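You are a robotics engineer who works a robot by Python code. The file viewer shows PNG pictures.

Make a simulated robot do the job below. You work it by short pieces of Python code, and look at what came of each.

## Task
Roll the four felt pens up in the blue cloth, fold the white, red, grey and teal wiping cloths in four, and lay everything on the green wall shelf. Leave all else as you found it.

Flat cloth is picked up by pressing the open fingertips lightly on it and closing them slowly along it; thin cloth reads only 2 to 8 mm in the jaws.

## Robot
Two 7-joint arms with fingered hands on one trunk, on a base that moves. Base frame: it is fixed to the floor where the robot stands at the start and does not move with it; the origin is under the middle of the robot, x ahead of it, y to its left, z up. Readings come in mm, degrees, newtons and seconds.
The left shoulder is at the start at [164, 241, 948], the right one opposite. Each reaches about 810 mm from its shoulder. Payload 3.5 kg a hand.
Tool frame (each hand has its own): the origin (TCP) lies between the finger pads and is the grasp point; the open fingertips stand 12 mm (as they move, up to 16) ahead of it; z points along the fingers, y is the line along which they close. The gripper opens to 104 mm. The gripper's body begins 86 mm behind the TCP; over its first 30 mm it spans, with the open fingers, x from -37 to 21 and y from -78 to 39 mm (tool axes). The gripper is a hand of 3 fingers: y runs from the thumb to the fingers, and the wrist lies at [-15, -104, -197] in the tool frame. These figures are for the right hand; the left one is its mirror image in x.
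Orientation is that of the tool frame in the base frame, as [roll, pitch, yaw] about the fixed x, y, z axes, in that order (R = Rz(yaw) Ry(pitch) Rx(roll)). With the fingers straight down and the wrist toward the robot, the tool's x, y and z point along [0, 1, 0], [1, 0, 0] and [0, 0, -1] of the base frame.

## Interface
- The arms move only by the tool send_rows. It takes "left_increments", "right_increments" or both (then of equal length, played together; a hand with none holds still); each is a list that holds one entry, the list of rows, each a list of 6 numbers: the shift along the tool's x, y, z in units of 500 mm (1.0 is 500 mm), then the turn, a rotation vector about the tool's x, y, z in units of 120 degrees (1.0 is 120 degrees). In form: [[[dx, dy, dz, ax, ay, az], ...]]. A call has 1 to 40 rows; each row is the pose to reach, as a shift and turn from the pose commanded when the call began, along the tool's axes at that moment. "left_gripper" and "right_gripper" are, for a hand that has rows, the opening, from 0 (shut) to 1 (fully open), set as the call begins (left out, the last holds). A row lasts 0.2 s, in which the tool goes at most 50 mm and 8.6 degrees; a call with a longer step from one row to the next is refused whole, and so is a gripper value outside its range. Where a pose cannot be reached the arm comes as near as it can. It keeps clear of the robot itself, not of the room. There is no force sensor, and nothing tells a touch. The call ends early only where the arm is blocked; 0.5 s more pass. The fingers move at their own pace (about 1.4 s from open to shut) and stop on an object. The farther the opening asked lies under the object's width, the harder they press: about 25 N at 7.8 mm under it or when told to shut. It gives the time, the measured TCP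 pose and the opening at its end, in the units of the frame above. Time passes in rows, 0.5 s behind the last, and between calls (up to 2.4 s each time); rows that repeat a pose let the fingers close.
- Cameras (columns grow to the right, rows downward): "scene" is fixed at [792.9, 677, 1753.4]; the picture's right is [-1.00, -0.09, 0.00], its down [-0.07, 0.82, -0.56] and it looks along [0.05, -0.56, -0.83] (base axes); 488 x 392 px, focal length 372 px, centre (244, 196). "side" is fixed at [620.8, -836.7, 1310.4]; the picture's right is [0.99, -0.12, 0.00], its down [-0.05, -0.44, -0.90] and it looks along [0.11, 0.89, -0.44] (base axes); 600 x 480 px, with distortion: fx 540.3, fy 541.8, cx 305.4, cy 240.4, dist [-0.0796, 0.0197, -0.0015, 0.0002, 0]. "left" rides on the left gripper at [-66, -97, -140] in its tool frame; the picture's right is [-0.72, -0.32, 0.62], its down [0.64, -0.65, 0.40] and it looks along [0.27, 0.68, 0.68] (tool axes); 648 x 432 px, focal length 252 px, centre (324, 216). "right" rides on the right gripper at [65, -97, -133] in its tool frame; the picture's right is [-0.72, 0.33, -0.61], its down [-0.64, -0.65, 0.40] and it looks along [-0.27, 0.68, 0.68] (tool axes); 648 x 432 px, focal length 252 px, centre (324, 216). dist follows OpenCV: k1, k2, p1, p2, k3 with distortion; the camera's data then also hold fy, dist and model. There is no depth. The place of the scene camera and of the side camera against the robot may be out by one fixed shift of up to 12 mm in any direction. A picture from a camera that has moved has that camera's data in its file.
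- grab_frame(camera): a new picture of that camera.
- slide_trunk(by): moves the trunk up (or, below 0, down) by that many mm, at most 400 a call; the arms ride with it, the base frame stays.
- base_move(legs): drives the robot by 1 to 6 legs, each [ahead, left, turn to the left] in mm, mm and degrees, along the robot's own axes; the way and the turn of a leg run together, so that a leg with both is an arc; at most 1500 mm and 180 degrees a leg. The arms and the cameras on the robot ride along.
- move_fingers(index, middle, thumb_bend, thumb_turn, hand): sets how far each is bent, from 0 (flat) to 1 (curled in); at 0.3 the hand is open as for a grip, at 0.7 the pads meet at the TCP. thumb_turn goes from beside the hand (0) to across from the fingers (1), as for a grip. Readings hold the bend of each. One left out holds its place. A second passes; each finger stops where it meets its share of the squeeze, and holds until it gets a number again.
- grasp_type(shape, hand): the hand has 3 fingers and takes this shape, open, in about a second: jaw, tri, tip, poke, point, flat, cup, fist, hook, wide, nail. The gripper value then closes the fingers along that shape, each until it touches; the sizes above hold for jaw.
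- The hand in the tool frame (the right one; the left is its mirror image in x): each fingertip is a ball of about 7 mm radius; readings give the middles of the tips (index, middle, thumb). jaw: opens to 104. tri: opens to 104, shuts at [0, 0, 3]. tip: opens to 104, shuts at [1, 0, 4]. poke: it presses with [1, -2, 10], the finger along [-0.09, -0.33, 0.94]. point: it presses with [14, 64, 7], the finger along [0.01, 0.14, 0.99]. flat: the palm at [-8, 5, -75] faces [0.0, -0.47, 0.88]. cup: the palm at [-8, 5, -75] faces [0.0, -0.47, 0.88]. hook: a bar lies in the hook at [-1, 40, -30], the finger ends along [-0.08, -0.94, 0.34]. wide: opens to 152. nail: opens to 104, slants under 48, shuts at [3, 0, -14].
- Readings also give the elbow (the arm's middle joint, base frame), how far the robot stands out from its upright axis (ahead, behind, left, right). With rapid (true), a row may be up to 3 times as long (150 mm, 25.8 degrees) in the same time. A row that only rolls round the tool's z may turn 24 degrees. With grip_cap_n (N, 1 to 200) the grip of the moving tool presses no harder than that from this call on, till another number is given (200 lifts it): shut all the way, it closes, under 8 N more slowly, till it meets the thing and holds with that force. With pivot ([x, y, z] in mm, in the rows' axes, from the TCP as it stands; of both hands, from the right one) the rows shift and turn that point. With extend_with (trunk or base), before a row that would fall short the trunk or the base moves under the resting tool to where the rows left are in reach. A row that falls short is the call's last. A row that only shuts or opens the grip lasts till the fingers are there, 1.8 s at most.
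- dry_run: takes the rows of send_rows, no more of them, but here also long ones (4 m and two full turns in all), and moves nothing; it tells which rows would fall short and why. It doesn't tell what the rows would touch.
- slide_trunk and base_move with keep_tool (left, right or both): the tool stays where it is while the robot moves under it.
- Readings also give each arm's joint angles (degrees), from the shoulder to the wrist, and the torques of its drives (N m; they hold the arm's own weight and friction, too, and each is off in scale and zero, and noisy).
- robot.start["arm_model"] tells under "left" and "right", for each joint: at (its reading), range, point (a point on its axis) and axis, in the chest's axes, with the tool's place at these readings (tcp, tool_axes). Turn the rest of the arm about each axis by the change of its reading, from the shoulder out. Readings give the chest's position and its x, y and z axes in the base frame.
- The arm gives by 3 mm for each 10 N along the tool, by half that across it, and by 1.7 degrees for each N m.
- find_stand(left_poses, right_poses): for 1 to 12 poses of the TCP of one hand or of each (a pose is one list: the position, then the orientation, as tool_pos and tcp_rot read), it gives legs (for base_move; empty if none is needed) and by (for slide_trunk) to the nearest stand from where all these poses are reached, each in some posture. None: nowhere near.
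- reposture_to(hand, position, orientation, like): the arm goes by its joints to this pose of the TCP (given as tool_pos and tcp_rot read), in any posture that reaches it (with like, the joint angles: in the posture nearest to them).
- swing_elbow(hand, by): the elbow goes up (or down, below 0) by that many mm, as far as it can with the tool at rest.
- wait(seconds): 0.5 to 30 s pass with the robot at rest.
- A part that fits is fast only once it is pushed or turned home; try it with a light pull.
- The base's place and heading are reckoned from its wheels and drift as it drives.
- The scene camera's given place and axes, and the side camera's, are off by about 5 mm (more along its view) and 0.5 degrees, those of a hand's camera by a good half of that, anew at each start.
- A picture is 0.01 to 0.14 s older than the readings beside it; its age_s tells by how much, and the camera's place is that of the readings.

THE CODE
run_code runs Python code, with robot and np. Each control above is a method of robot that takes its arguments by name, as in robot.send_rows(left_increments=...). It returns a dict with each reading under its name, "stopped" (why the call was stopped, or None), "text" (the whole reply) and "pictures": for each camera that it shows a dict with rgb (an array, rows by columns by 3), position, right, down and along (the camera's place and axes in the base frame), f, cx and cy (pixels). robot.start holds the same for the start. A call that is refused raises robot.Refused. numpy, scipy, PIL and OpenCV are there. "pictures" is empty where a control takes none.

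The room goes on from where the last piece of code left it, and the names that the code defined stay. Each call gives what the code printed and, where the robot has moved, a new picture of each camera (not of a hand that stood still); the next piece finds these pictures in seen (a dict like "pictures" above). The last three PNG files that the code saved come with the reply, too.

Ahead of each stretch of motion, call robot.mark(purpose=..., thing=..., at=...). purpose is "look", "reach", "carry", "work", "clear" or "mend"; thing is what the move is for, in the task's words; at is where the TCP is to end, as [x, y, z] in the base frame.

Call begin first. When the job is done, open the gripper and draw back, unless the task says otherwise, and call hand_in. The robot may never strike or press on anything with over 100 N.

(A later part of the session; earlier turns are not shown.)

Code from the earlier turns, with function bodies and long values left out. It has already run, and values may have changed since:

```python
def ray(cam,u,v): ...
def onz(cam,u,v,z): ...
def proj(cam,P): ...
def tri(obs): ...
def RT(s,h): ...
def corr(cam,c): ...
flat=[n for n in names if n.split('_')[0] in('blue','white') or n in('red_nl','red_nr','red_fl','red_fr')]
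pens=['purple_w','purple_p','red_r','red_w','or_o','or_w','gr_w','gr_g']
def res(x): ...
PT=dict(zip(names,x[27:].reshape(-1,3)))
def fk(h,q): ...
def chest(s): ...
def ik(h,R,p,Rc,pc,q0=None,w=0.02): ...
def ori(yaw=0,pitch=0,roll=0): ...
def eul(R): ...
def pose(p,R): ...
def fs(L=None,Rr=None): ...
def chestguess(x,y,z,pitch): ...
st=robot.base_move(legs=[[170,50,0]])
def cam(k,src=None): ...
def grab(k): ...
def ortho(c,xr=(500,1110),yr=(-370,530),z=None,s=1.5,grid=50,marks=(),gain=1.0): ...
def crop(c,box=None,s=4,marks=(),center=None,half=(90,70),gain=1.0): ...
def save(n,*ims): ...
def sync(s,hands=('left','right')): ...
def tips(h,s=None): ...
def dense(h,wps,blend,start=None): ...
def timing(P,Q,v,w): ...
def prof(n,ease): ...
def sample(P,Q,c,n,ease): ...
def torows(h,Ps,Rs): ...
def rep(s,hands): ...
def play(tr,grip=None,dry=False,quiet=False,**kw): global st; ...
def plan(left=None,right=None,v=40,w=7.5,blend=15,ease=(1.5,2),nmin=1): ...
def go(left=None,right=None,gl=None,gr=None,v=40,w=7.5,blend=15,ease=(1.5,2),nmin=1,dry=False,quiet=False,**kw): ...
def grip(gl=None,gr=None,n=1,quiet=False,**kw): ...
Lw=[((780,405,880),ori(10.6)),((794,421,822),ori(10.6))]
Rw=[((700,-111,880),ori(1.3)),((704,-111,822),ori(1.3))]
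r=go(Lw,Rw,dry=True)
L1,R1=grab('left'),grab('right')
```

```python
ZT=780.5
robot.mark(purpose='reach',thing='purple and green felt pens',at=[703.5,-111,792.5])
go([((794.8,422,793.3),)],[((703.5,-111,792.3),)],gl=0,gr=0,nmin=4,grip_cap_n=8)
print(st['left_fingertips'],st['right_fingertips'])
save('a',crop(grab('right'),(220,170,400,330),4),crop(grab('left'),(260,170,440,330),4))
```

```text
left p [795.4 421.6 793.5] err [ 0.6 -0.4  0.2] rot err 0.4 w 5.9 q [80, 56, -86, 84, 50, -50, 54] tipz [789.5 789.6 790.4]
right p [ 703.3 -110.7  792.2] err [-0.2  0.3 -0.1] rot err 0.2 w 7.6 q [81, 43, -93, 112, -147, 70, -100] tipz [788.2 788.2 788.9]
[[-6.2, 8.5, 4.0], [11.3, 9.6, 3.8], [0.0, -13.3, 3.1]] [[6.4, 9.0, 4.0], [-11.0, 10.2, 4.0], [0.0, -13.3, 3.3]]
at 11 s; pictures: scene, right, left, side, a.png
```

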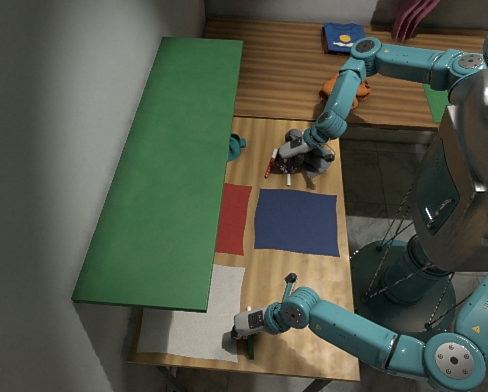

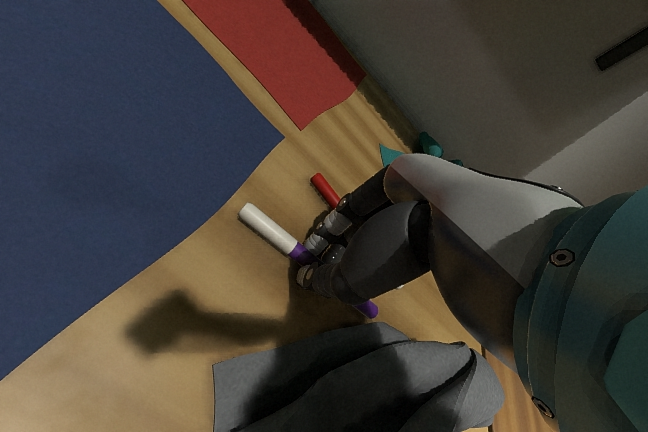

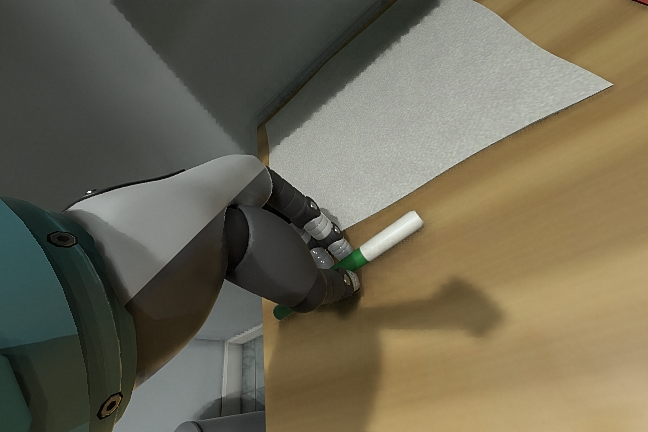

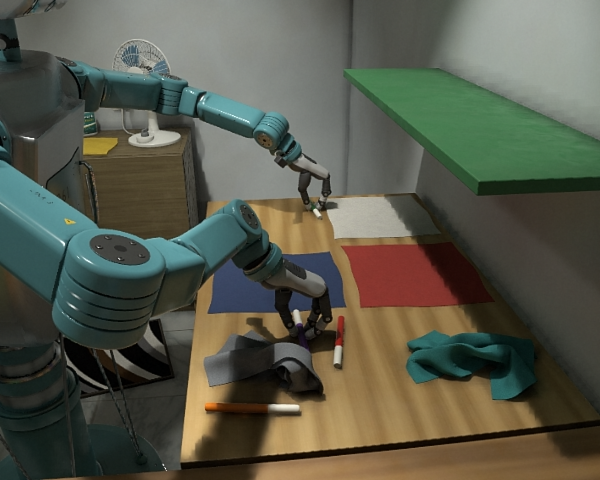

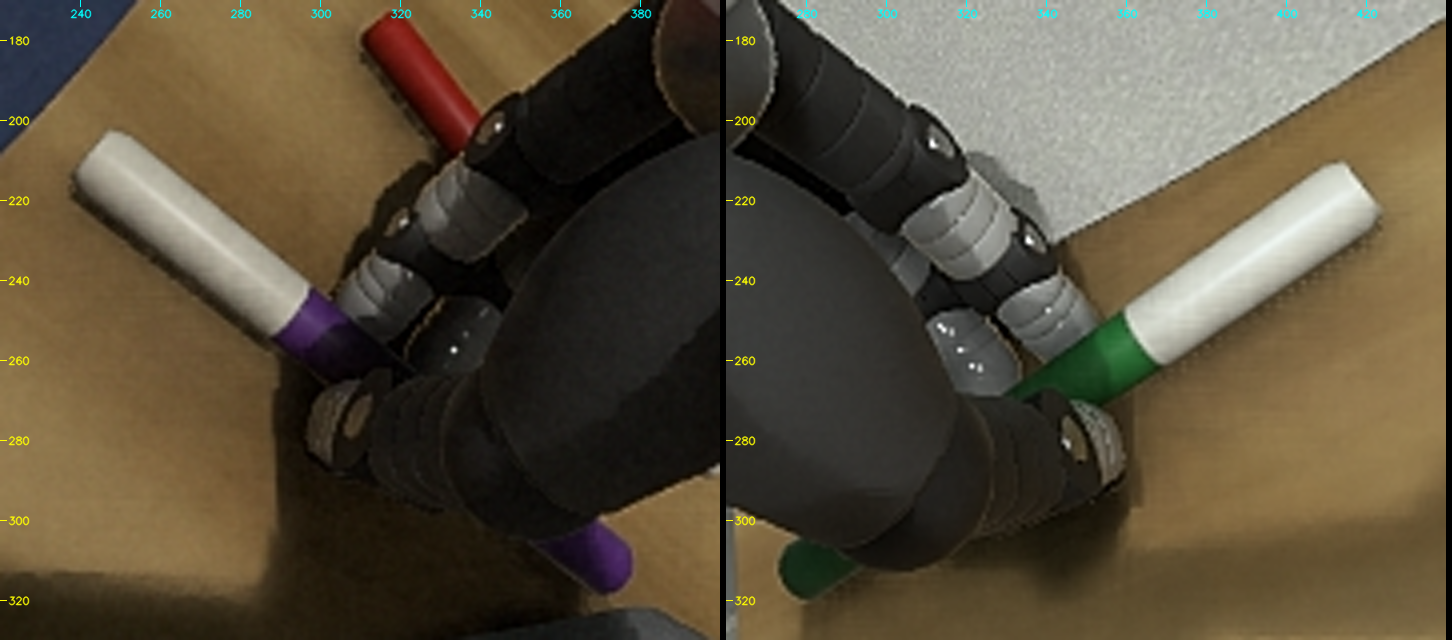

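```python
robot.mark(purpose='carry',thing='purple felt pen',at=[724,77,796])
Lw=[((794,421,822),ori(10)),((745,300,840),ori(0))]
Rw=[((704,-109,828),ori(1)),((724,72,828),ori(0)),((724,77,796),ori(-1))]
go(Lw,Rw,v=30,blend=10,ease=(2.5,3))
R1=grab('right')
save('a',ortho(R1,(620,820),(-50,210),z=788.5,s=4,grid=20),crop(grab('left'),(260,170,440,330),4))
```

```text
left p [745.5 299.9 840.5] err [ 0.5 -0.1  0.5] rot err 0.1 w 5.6 q [83, 54, -84, 106, 45, -63, 62] tipz [836.5 836.7 836.7]
right p [724.   77.2 796.4] err [0.  0.2 0.4] rot err 0.2 w 7.6 q [82, 8, -93, 86, -146, 80, -93] tipz [792.4 792.5 793.1]
at 14 s; pictures: scene, right, left, side, a.png
```

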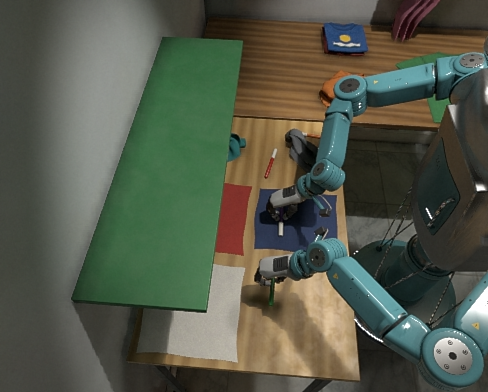

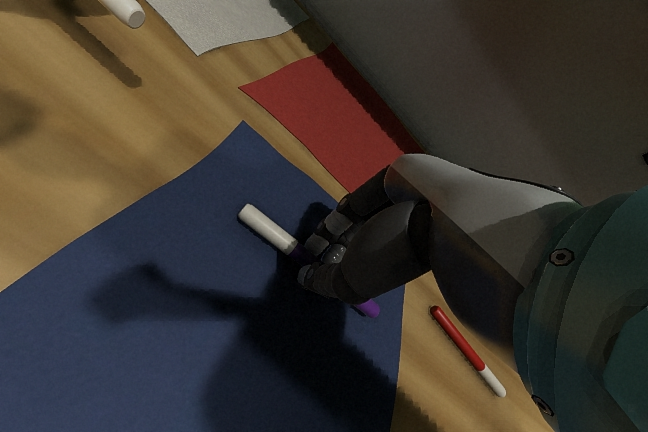

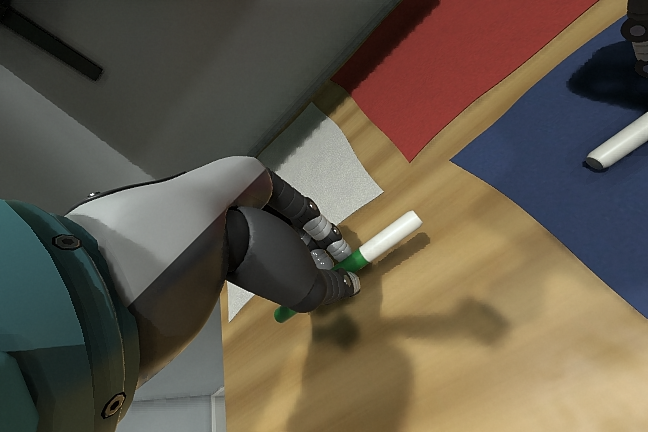

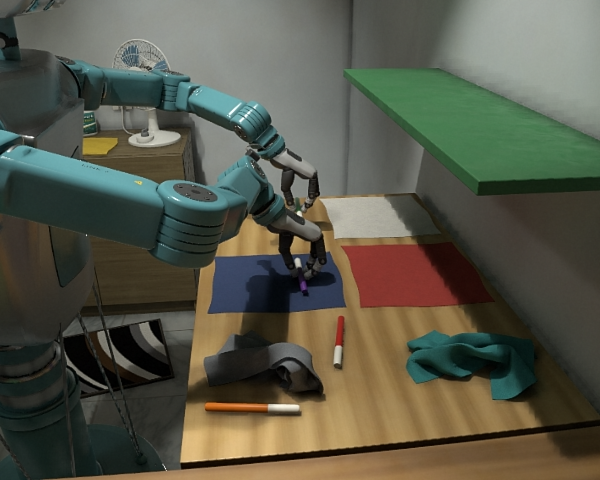

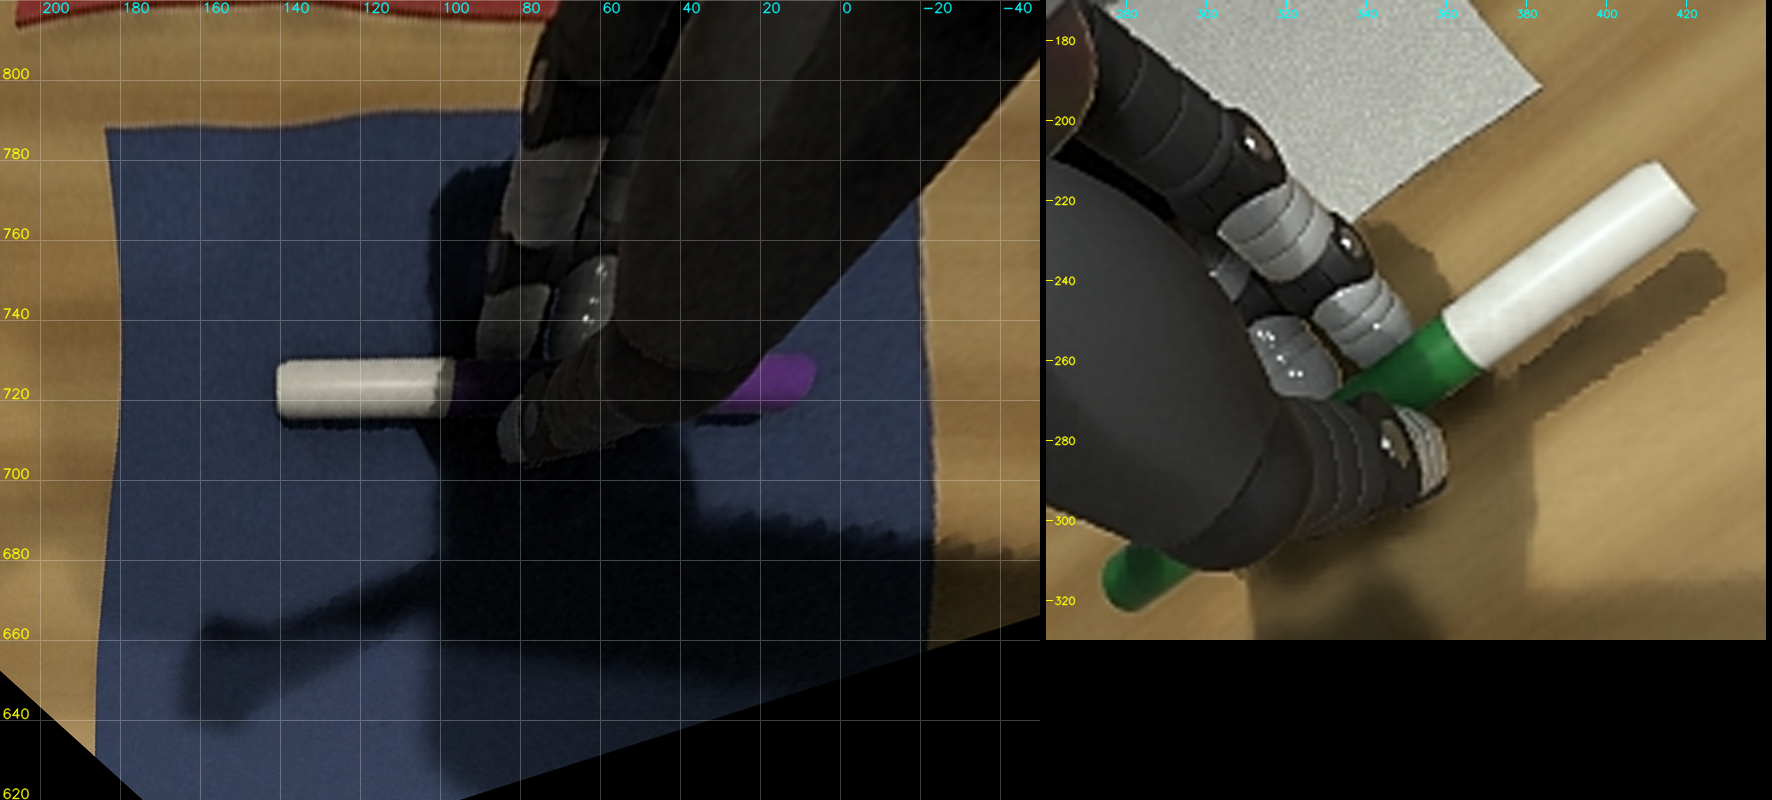

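```python
robot.mark(purpose='clear',thing='purple felt pen',at=[724,77,796])
go(None,[((724,77,795.3),)],gr=28,quiet=True)
robot.mark(purpose='reach',thing='red felt pen',at=[762,-136,792.6])
Rw=[((724,75,830),ori(-2)),((760,-125,835),ori(-12.4)),((762,-136,815),ori(-12.4)),((762,-136,792.6),ori(-12.4))]
Lw=[((740,290,840),ori(0)),((712,100,830),ori(0,25)),((706,77,818),ori(0,28))]
go(Lw,Rw,v=32,blend=8,ease=(2,3))
L1=grab('left');R1=grab('right')
save('a',ortho(L1,(620,820),(-50,210),z=788.5,s=4,grid=20),crop(R1,(220,170,400,330),4))
save('b',crop(grab('side'),(240,230,380,380),6))
```

```text
left p [706.7  76.9 817.9] err [ 0.7 -0.1 -0.1] rot err 0.2 w 5.6 q [70, 21, -95, 110, -8, -90, 95] tipz [818.4 818.6 806.8]
right p [ 762.3 -135.8  792.6] err [ 0.3  0.2 -0. ] rot err 0.4 w 26.0 q [82, 38, -92, 97, -144, 72, -96] tipz [789.1 789.2 790. ]
at 18 s; pictures: scene, right, left, side, a.png, b.png
```

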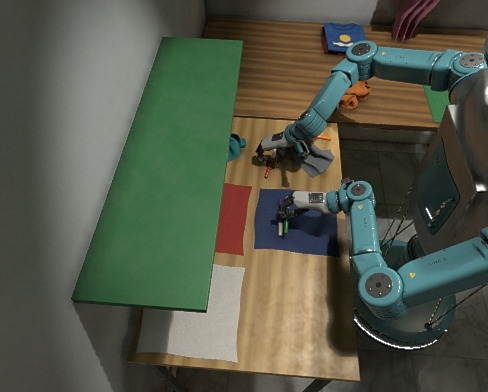

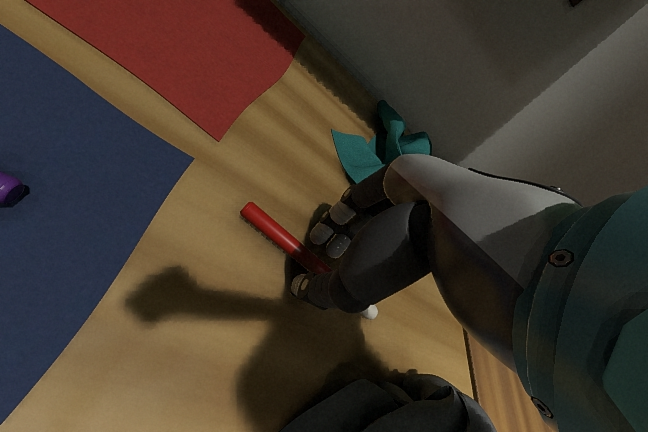

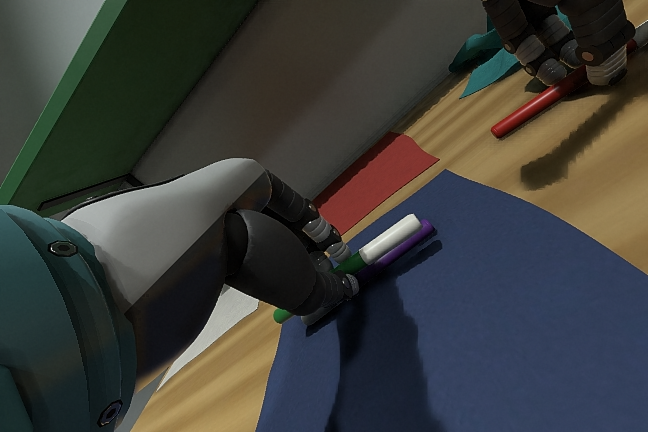

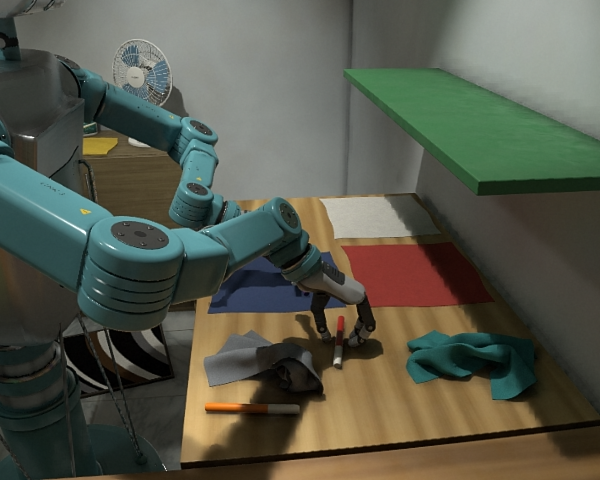

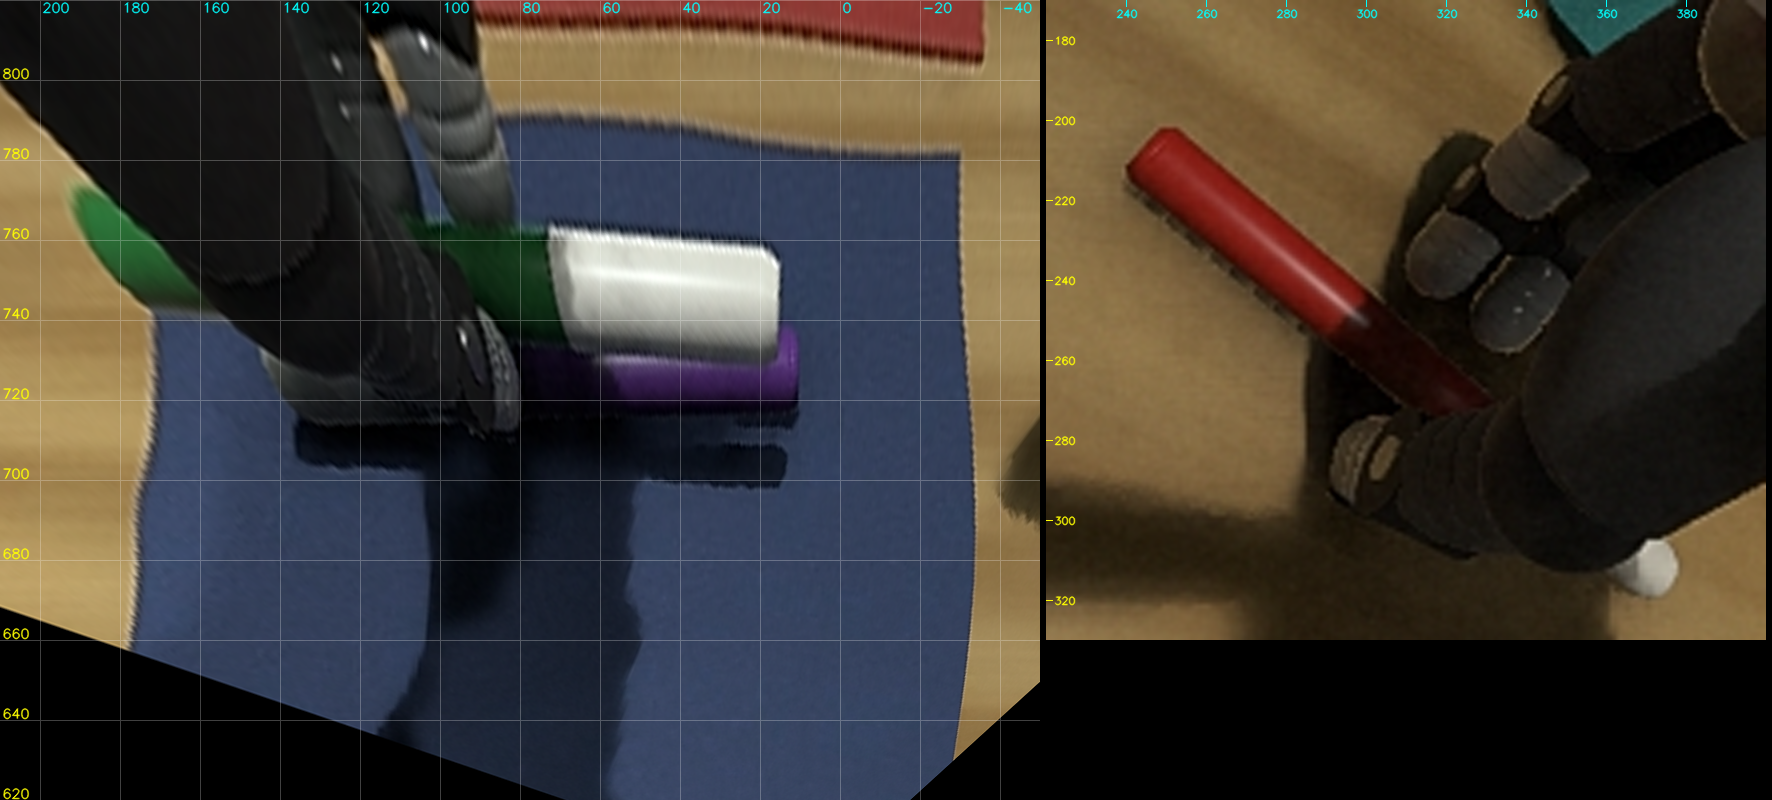

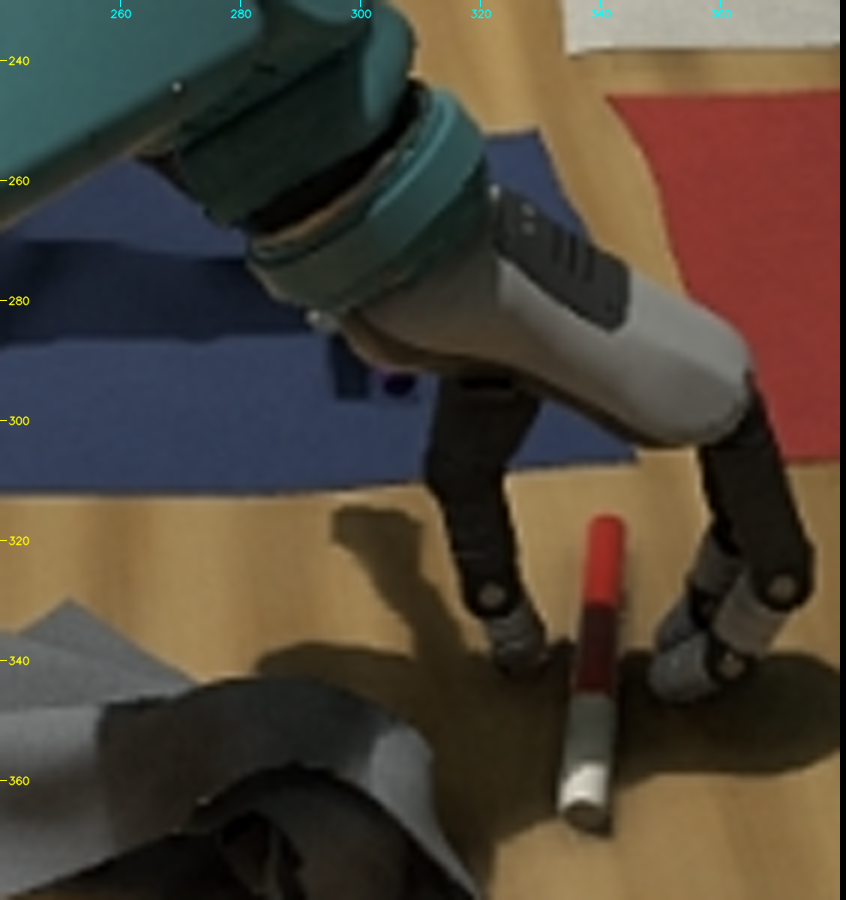

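```python
robot.mark(purpose='carry',thing='green felt pen',at=[710,76,804])
go([((710,76,804),ori(2.5,28))],[((762,-136,792.3),)],gr=0,nmin=4,v=10)
L1=grab('left')
go([((710,76,804.3),)],None,gl=19)
L2=grab('left')
save('a',crop(L1,(260,170,460,340),4),crop(L2,(260,170,460,340),4))
```

```text
left p [710.9  75.6 804.4] err [ 0.9 -0.4  0.4] rot err 0.2 w 5.6 q [68, 19, -95, 106, -9, -90, 96] tipz [804.9 805.  793.3]
right p [ 762.3 -135.9  792.8] err [0.3 0.1 0.5] rot err 0.4 w 5.6 q [82, 38, -92, 97, -144, 72, -96] tipz [787.6 789.  789.4]
left p [710.9  75.6 804.7] err [ 0.9 -0.4  0.4] rot err 0.2 w 20.2 q [68, 19, -95, 106, -9, -90, 96] tipz [808.  807.9 793.7]
at 21 s; pictures: scene, right, left, side, a.png
```

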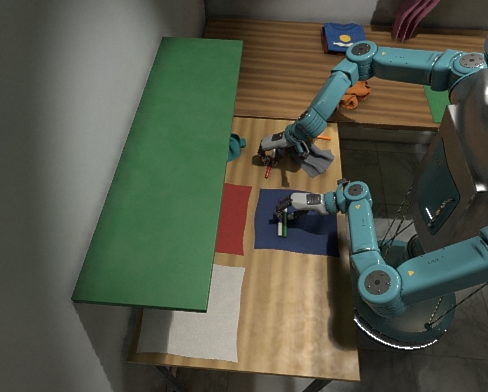

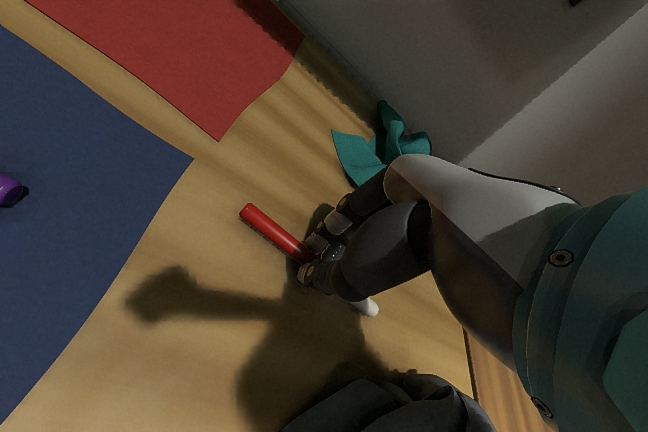

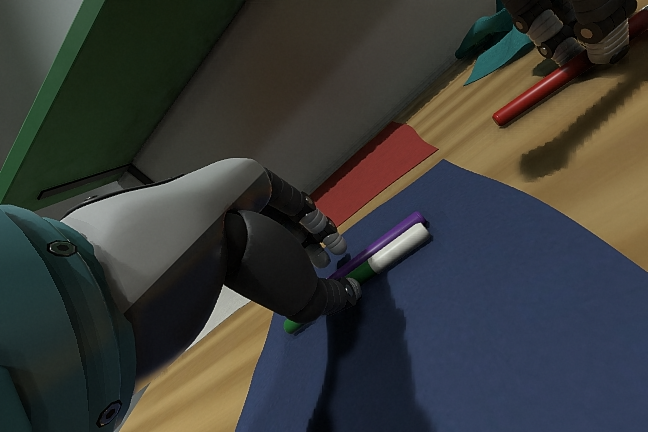

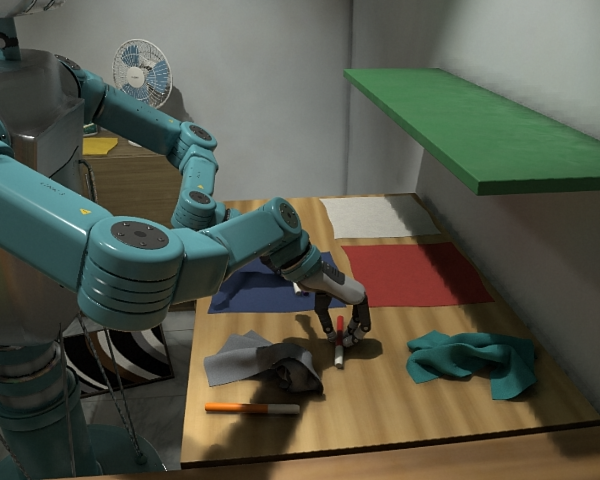

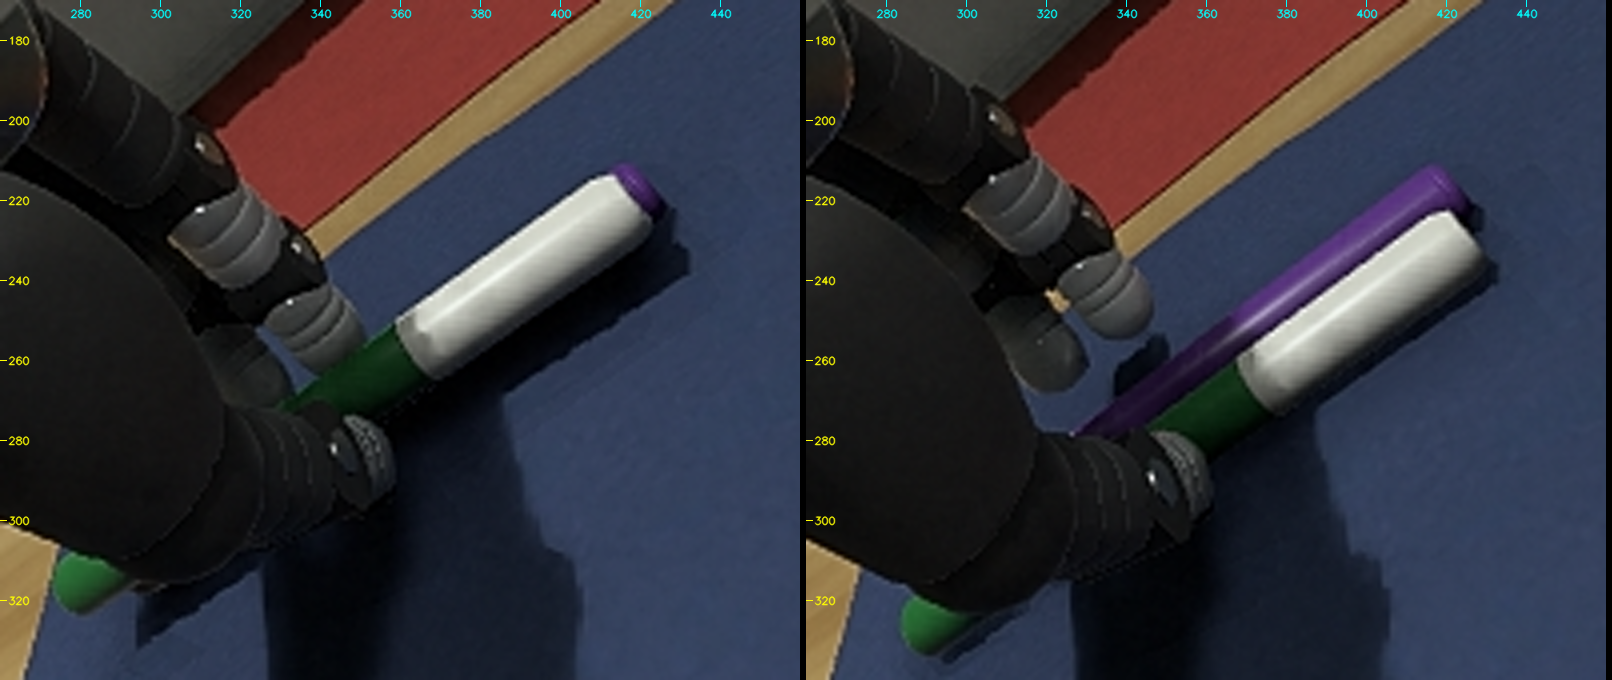

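```python
robot.mark(purpose='carry',thing='red felt pen',at=[697,76,815])
Lw=[((706,80,835),ori(2,26)),((735,270,860),ori(0,5))]
Rw=[((760,-134,825),ori(-11,3)),((705,40,835),ori(-2,26)),((697,76,815),ori(-1,28))]
go(Lw,Rw,v=32,blend=10,ease=(2,3))
L1=grab('left');R1=grab('right')
save('a',ortho(L1,(620,820),(-50,210),z=788.5,s=3,grid=20),ortho(R1,(620,820),(-50,210),z=788.5,s=3,grid=20))
R_,p_=RT(st,'right')
save('b',ortho(R1,(620,820),(-50,210),z=(p_+R_@[0,-2,5.5])[2],s=3,grid=20),ortho(grab('scene'),(620,820),(-50,210),z=788.5,s=3,grid=20))
```

```text
left p [735.8 269.6 860.4] err [ 0.8 -0.4  0.4] rot err 0.3 w 20.2 q [82, 53, -83, 114, 38, -68, 69] tipz [856.9 857.  855.9]
right p [697.2  75.9 815.1] err [ 0.2 -0.1  0.1] rot err 0.4 w 5.6 q [95, 1, -122, 103, -164, 92, -55] tipz [815.4 816.4 807.2]
at 23 s; pictures: scene, right, left, side, a.png, b.png
```

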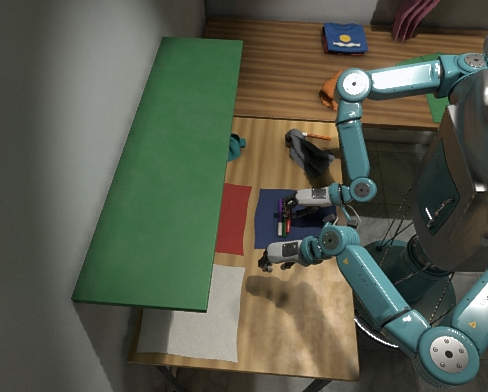

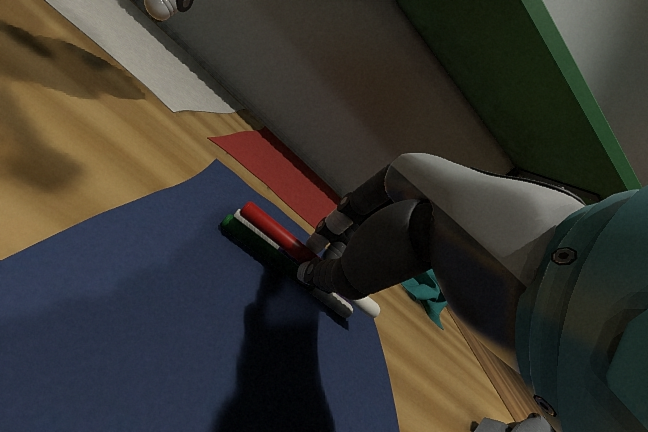

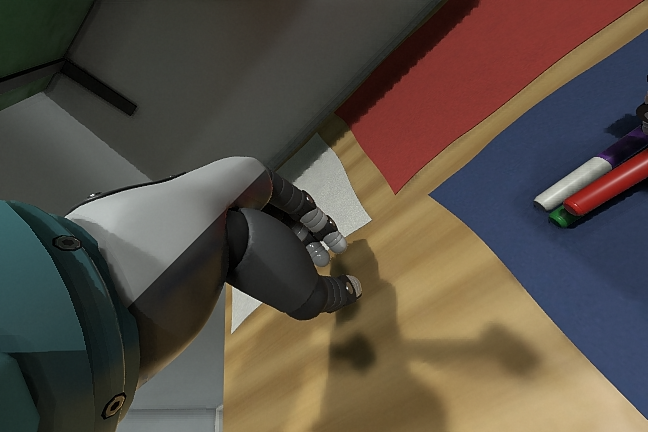

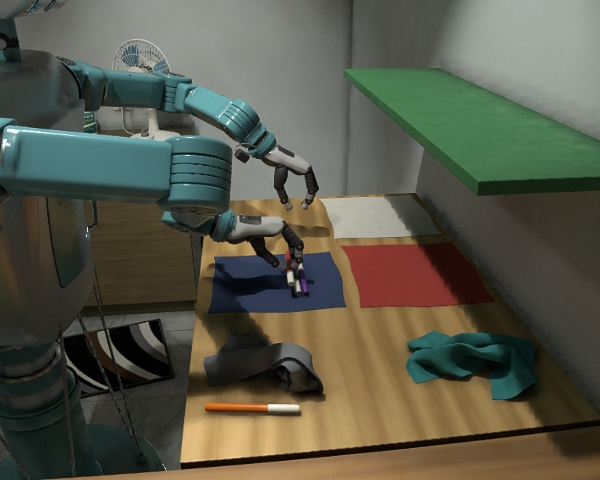

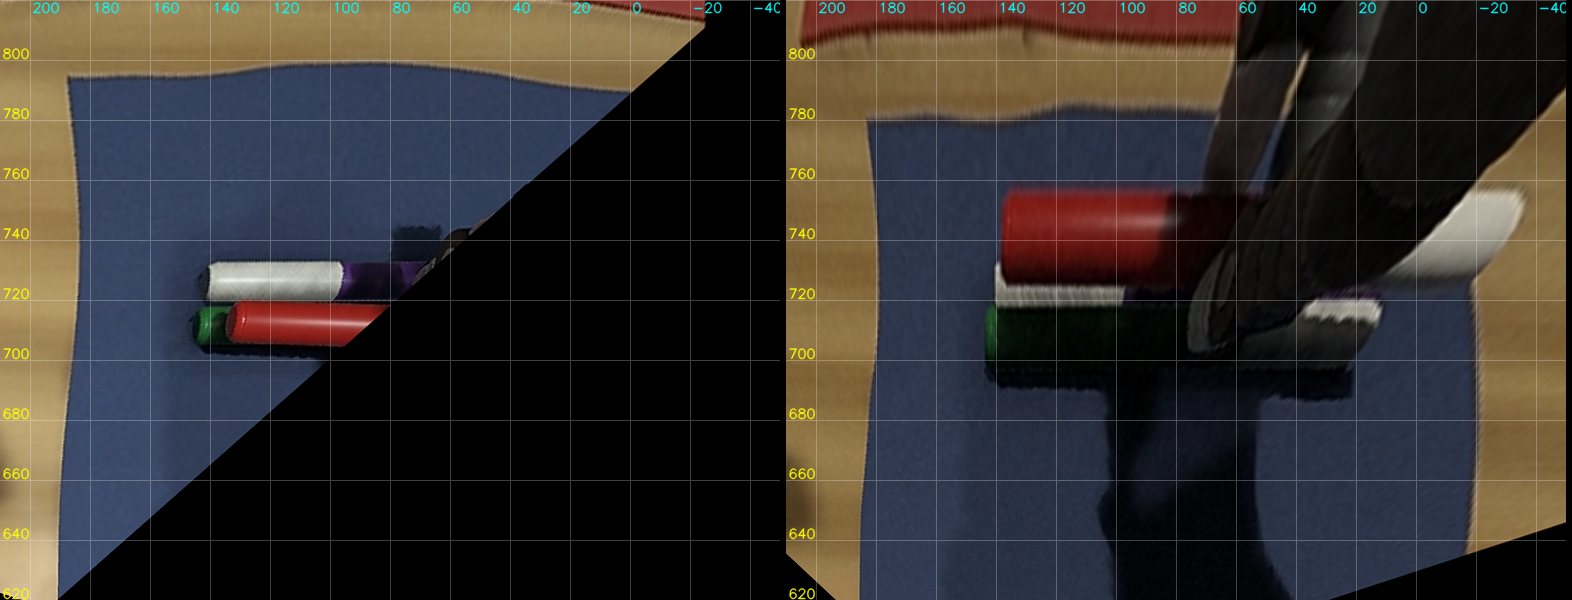

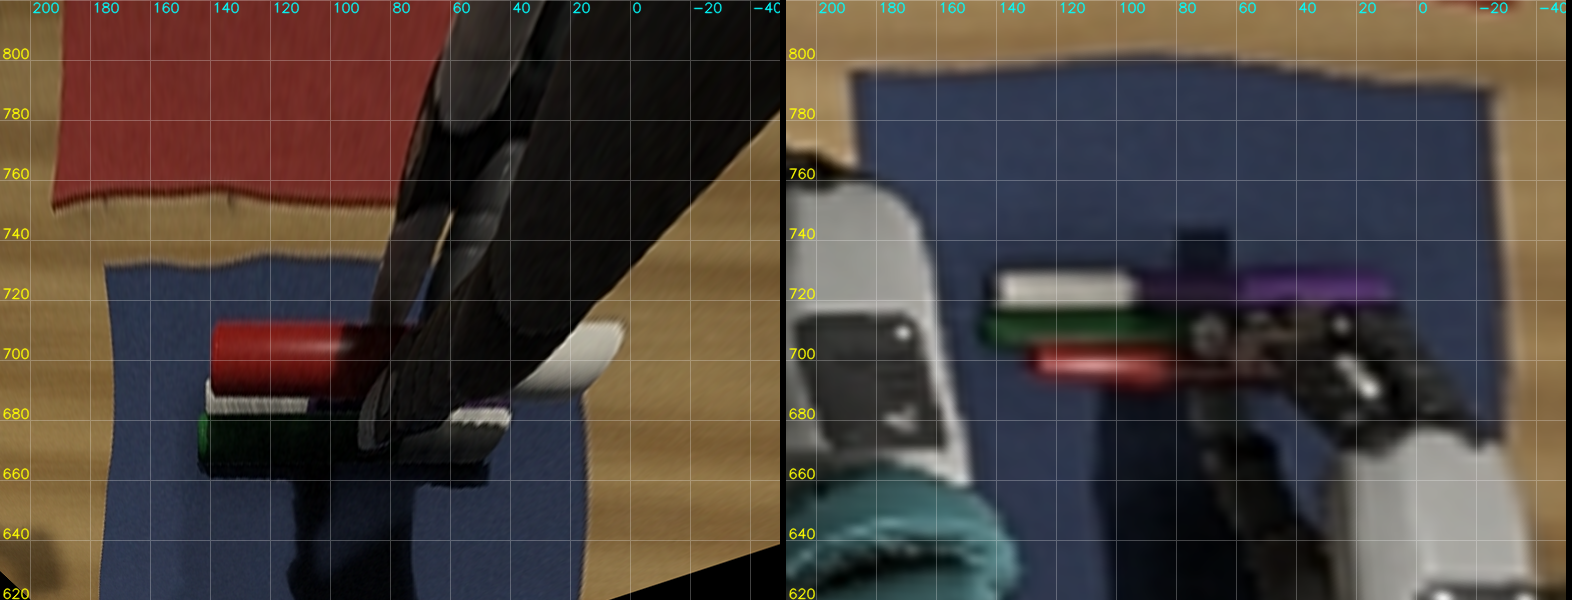

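```python
robot.mark(purpose='carry',thing='red felt pen',at=[696,78,802])
go(None,[((696,78,802),ori(-1,28))],v=10,quiet=True)
go(None,[((696,78,803),)],gr=19)
robot.mark(purpose='reach',thing='orange felt pen',at=[616,-273,820])
Rw=[((690,72,840),ori(-3,24)),((640,-140,900),ori(-60,0)),((616,-268,870),ori(-99,0)),((616,-273,822),ori(-99,0))]
r=go(None,Rw,dry=True)
save('a',ortho(grab('left'),(620,820),(-50,210),z=788.5,s=3,grid=20),ortho(grab('right'),(620,820),(-50,210),z=788.5,s=3,grid=20))
```

```text
right p [696.   78.  802.7] err [ 0.   0.  -0.3] rot err 0.4 w 7.3 q [94, -1, -124, 101, -164, 92, -53] tipz [804.  805.4 793. ]
dry 17 every row is in reach
right fingertips at the last pose, as now bent (base frame): [[620.0, -286.0, 817.0], [603.0, -284.0, 818.0], [619.0, -259.0, 818.0]]
at 25 s; pictures: scene, right, side, a.png
```

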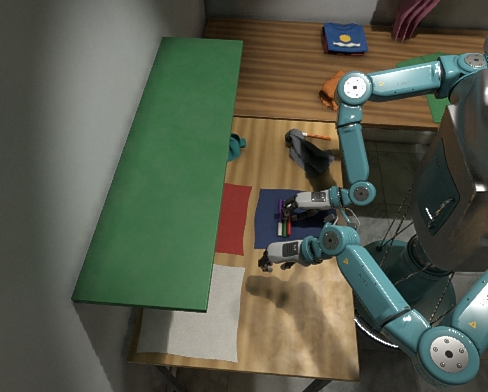

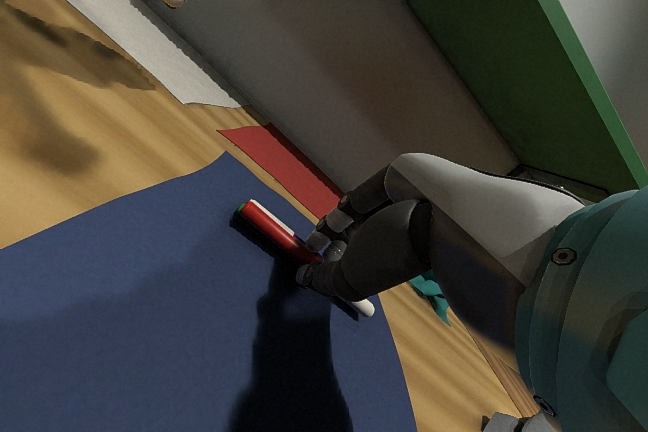

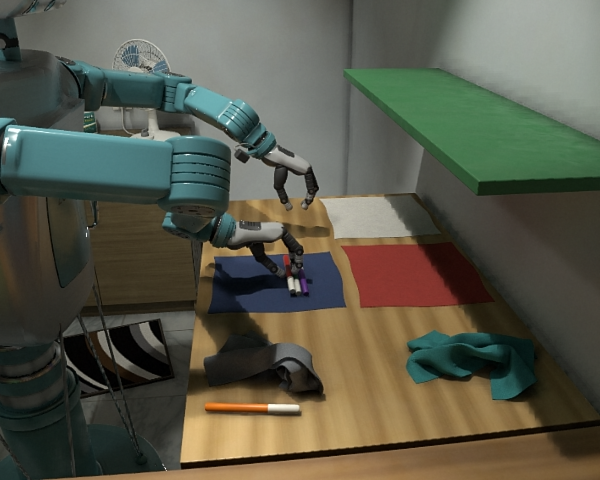

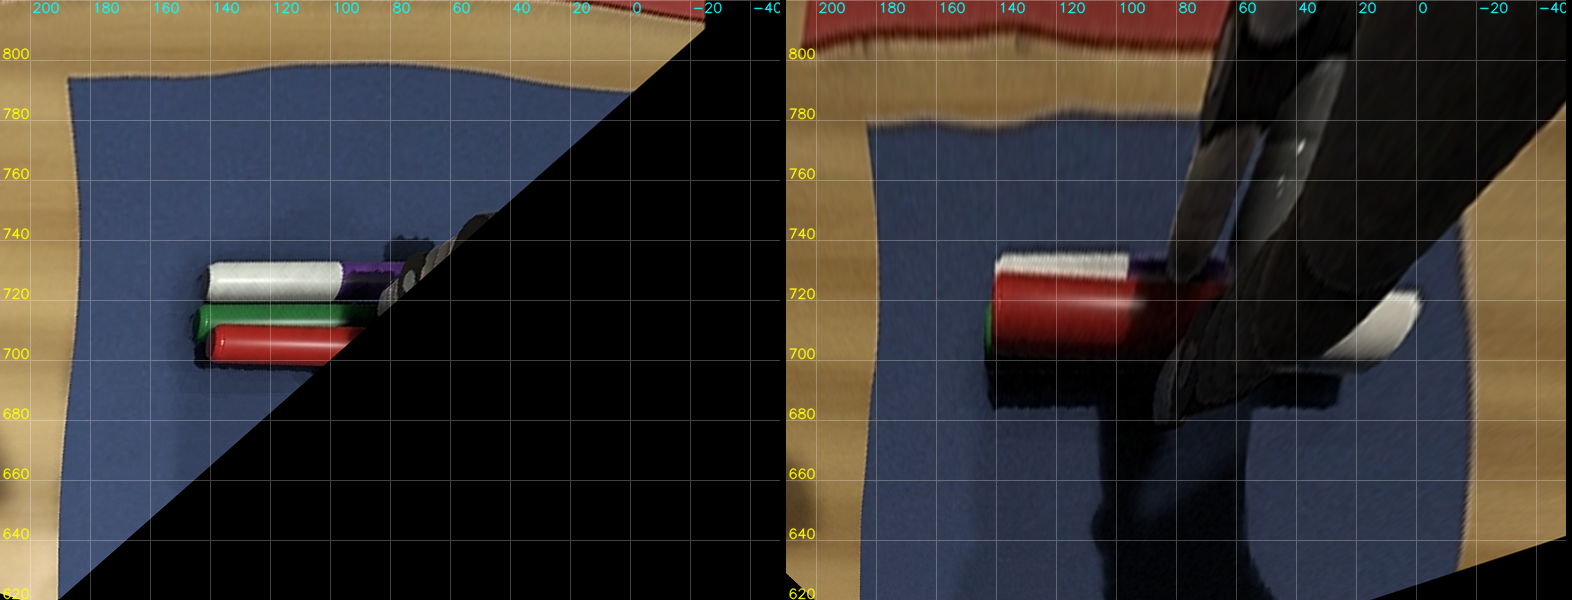

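```python
robot.mark(purpose='clear',thing='red felt pen',at=[696,78,803])
grip(gr=23)
print(st['right_fingertips'],st['right_bend'])
save('a',ortho(grab('left'),(620,820),(-50,210),z=788.5,s=3,grid=20),crop(grab('right'),(200,170,400,340),3))
```

```text
right p [696.1  77.9 802.8] err [ 0.1 -0.1 -0.2] rot err 0.4 w 23.0 q [94, -1, -124, 101, -164, 92, -53] tipz [807.7 808.3 790.9]
[[6.1, 18.5, 4.2], [-11.3, 18.6, 3.5], [0.2, -19.8, 3.1]] [0.61, 0.61, 0.61, 1.0]
at 25 s; pictures: scene, right, side, a.png
```

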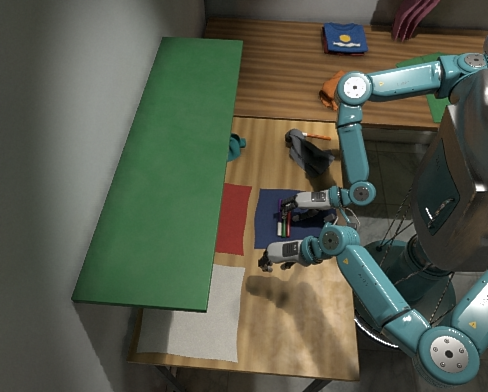

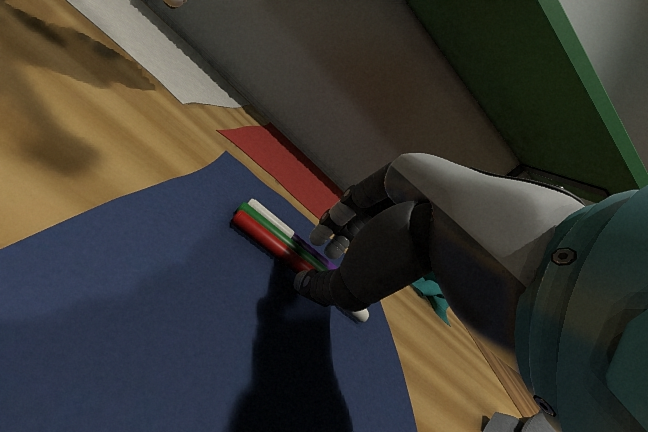

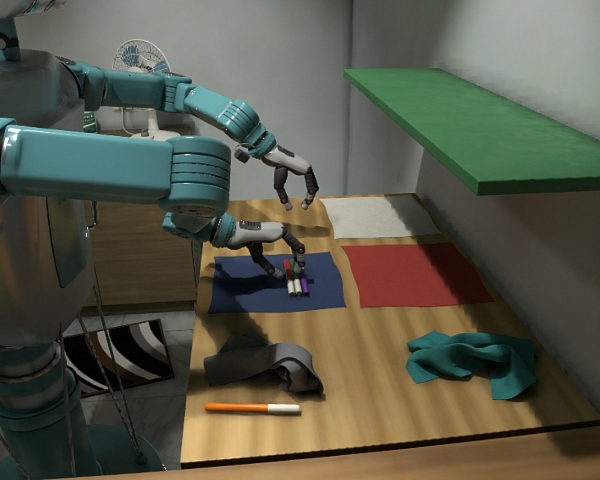

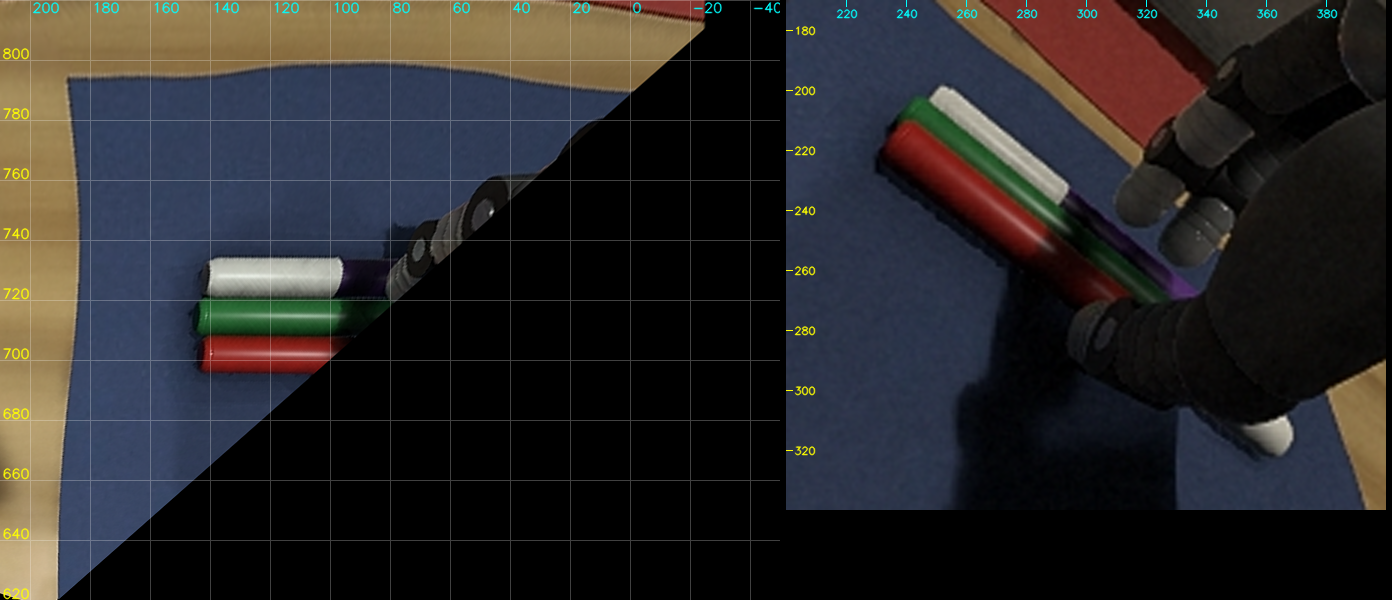

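```python
robot.mark(purpose='reach',thing='orange felt pen',at=[616,-273,820])
go(None,Rw,gr=28,w=8.2)
R1=grab('right')
save('a',ortho(R1,(520,720),(-360,-160),z=787,s=4,grid=20,marks=[PT[n] for n in pens]),crop(grab('side'),(170,330,340,450),4,marks=tips('right')))
```

```text
right p [ 616.  -272.3  821.5] err [ 0.   0.7 -0.5] rot err 0.3 w 28.0 q [108, 44, -122, 111, -104, 99, -13] tipz [817.7 816.7 818. ]
at 29 s; pictures: scene, right, side, a.png
```

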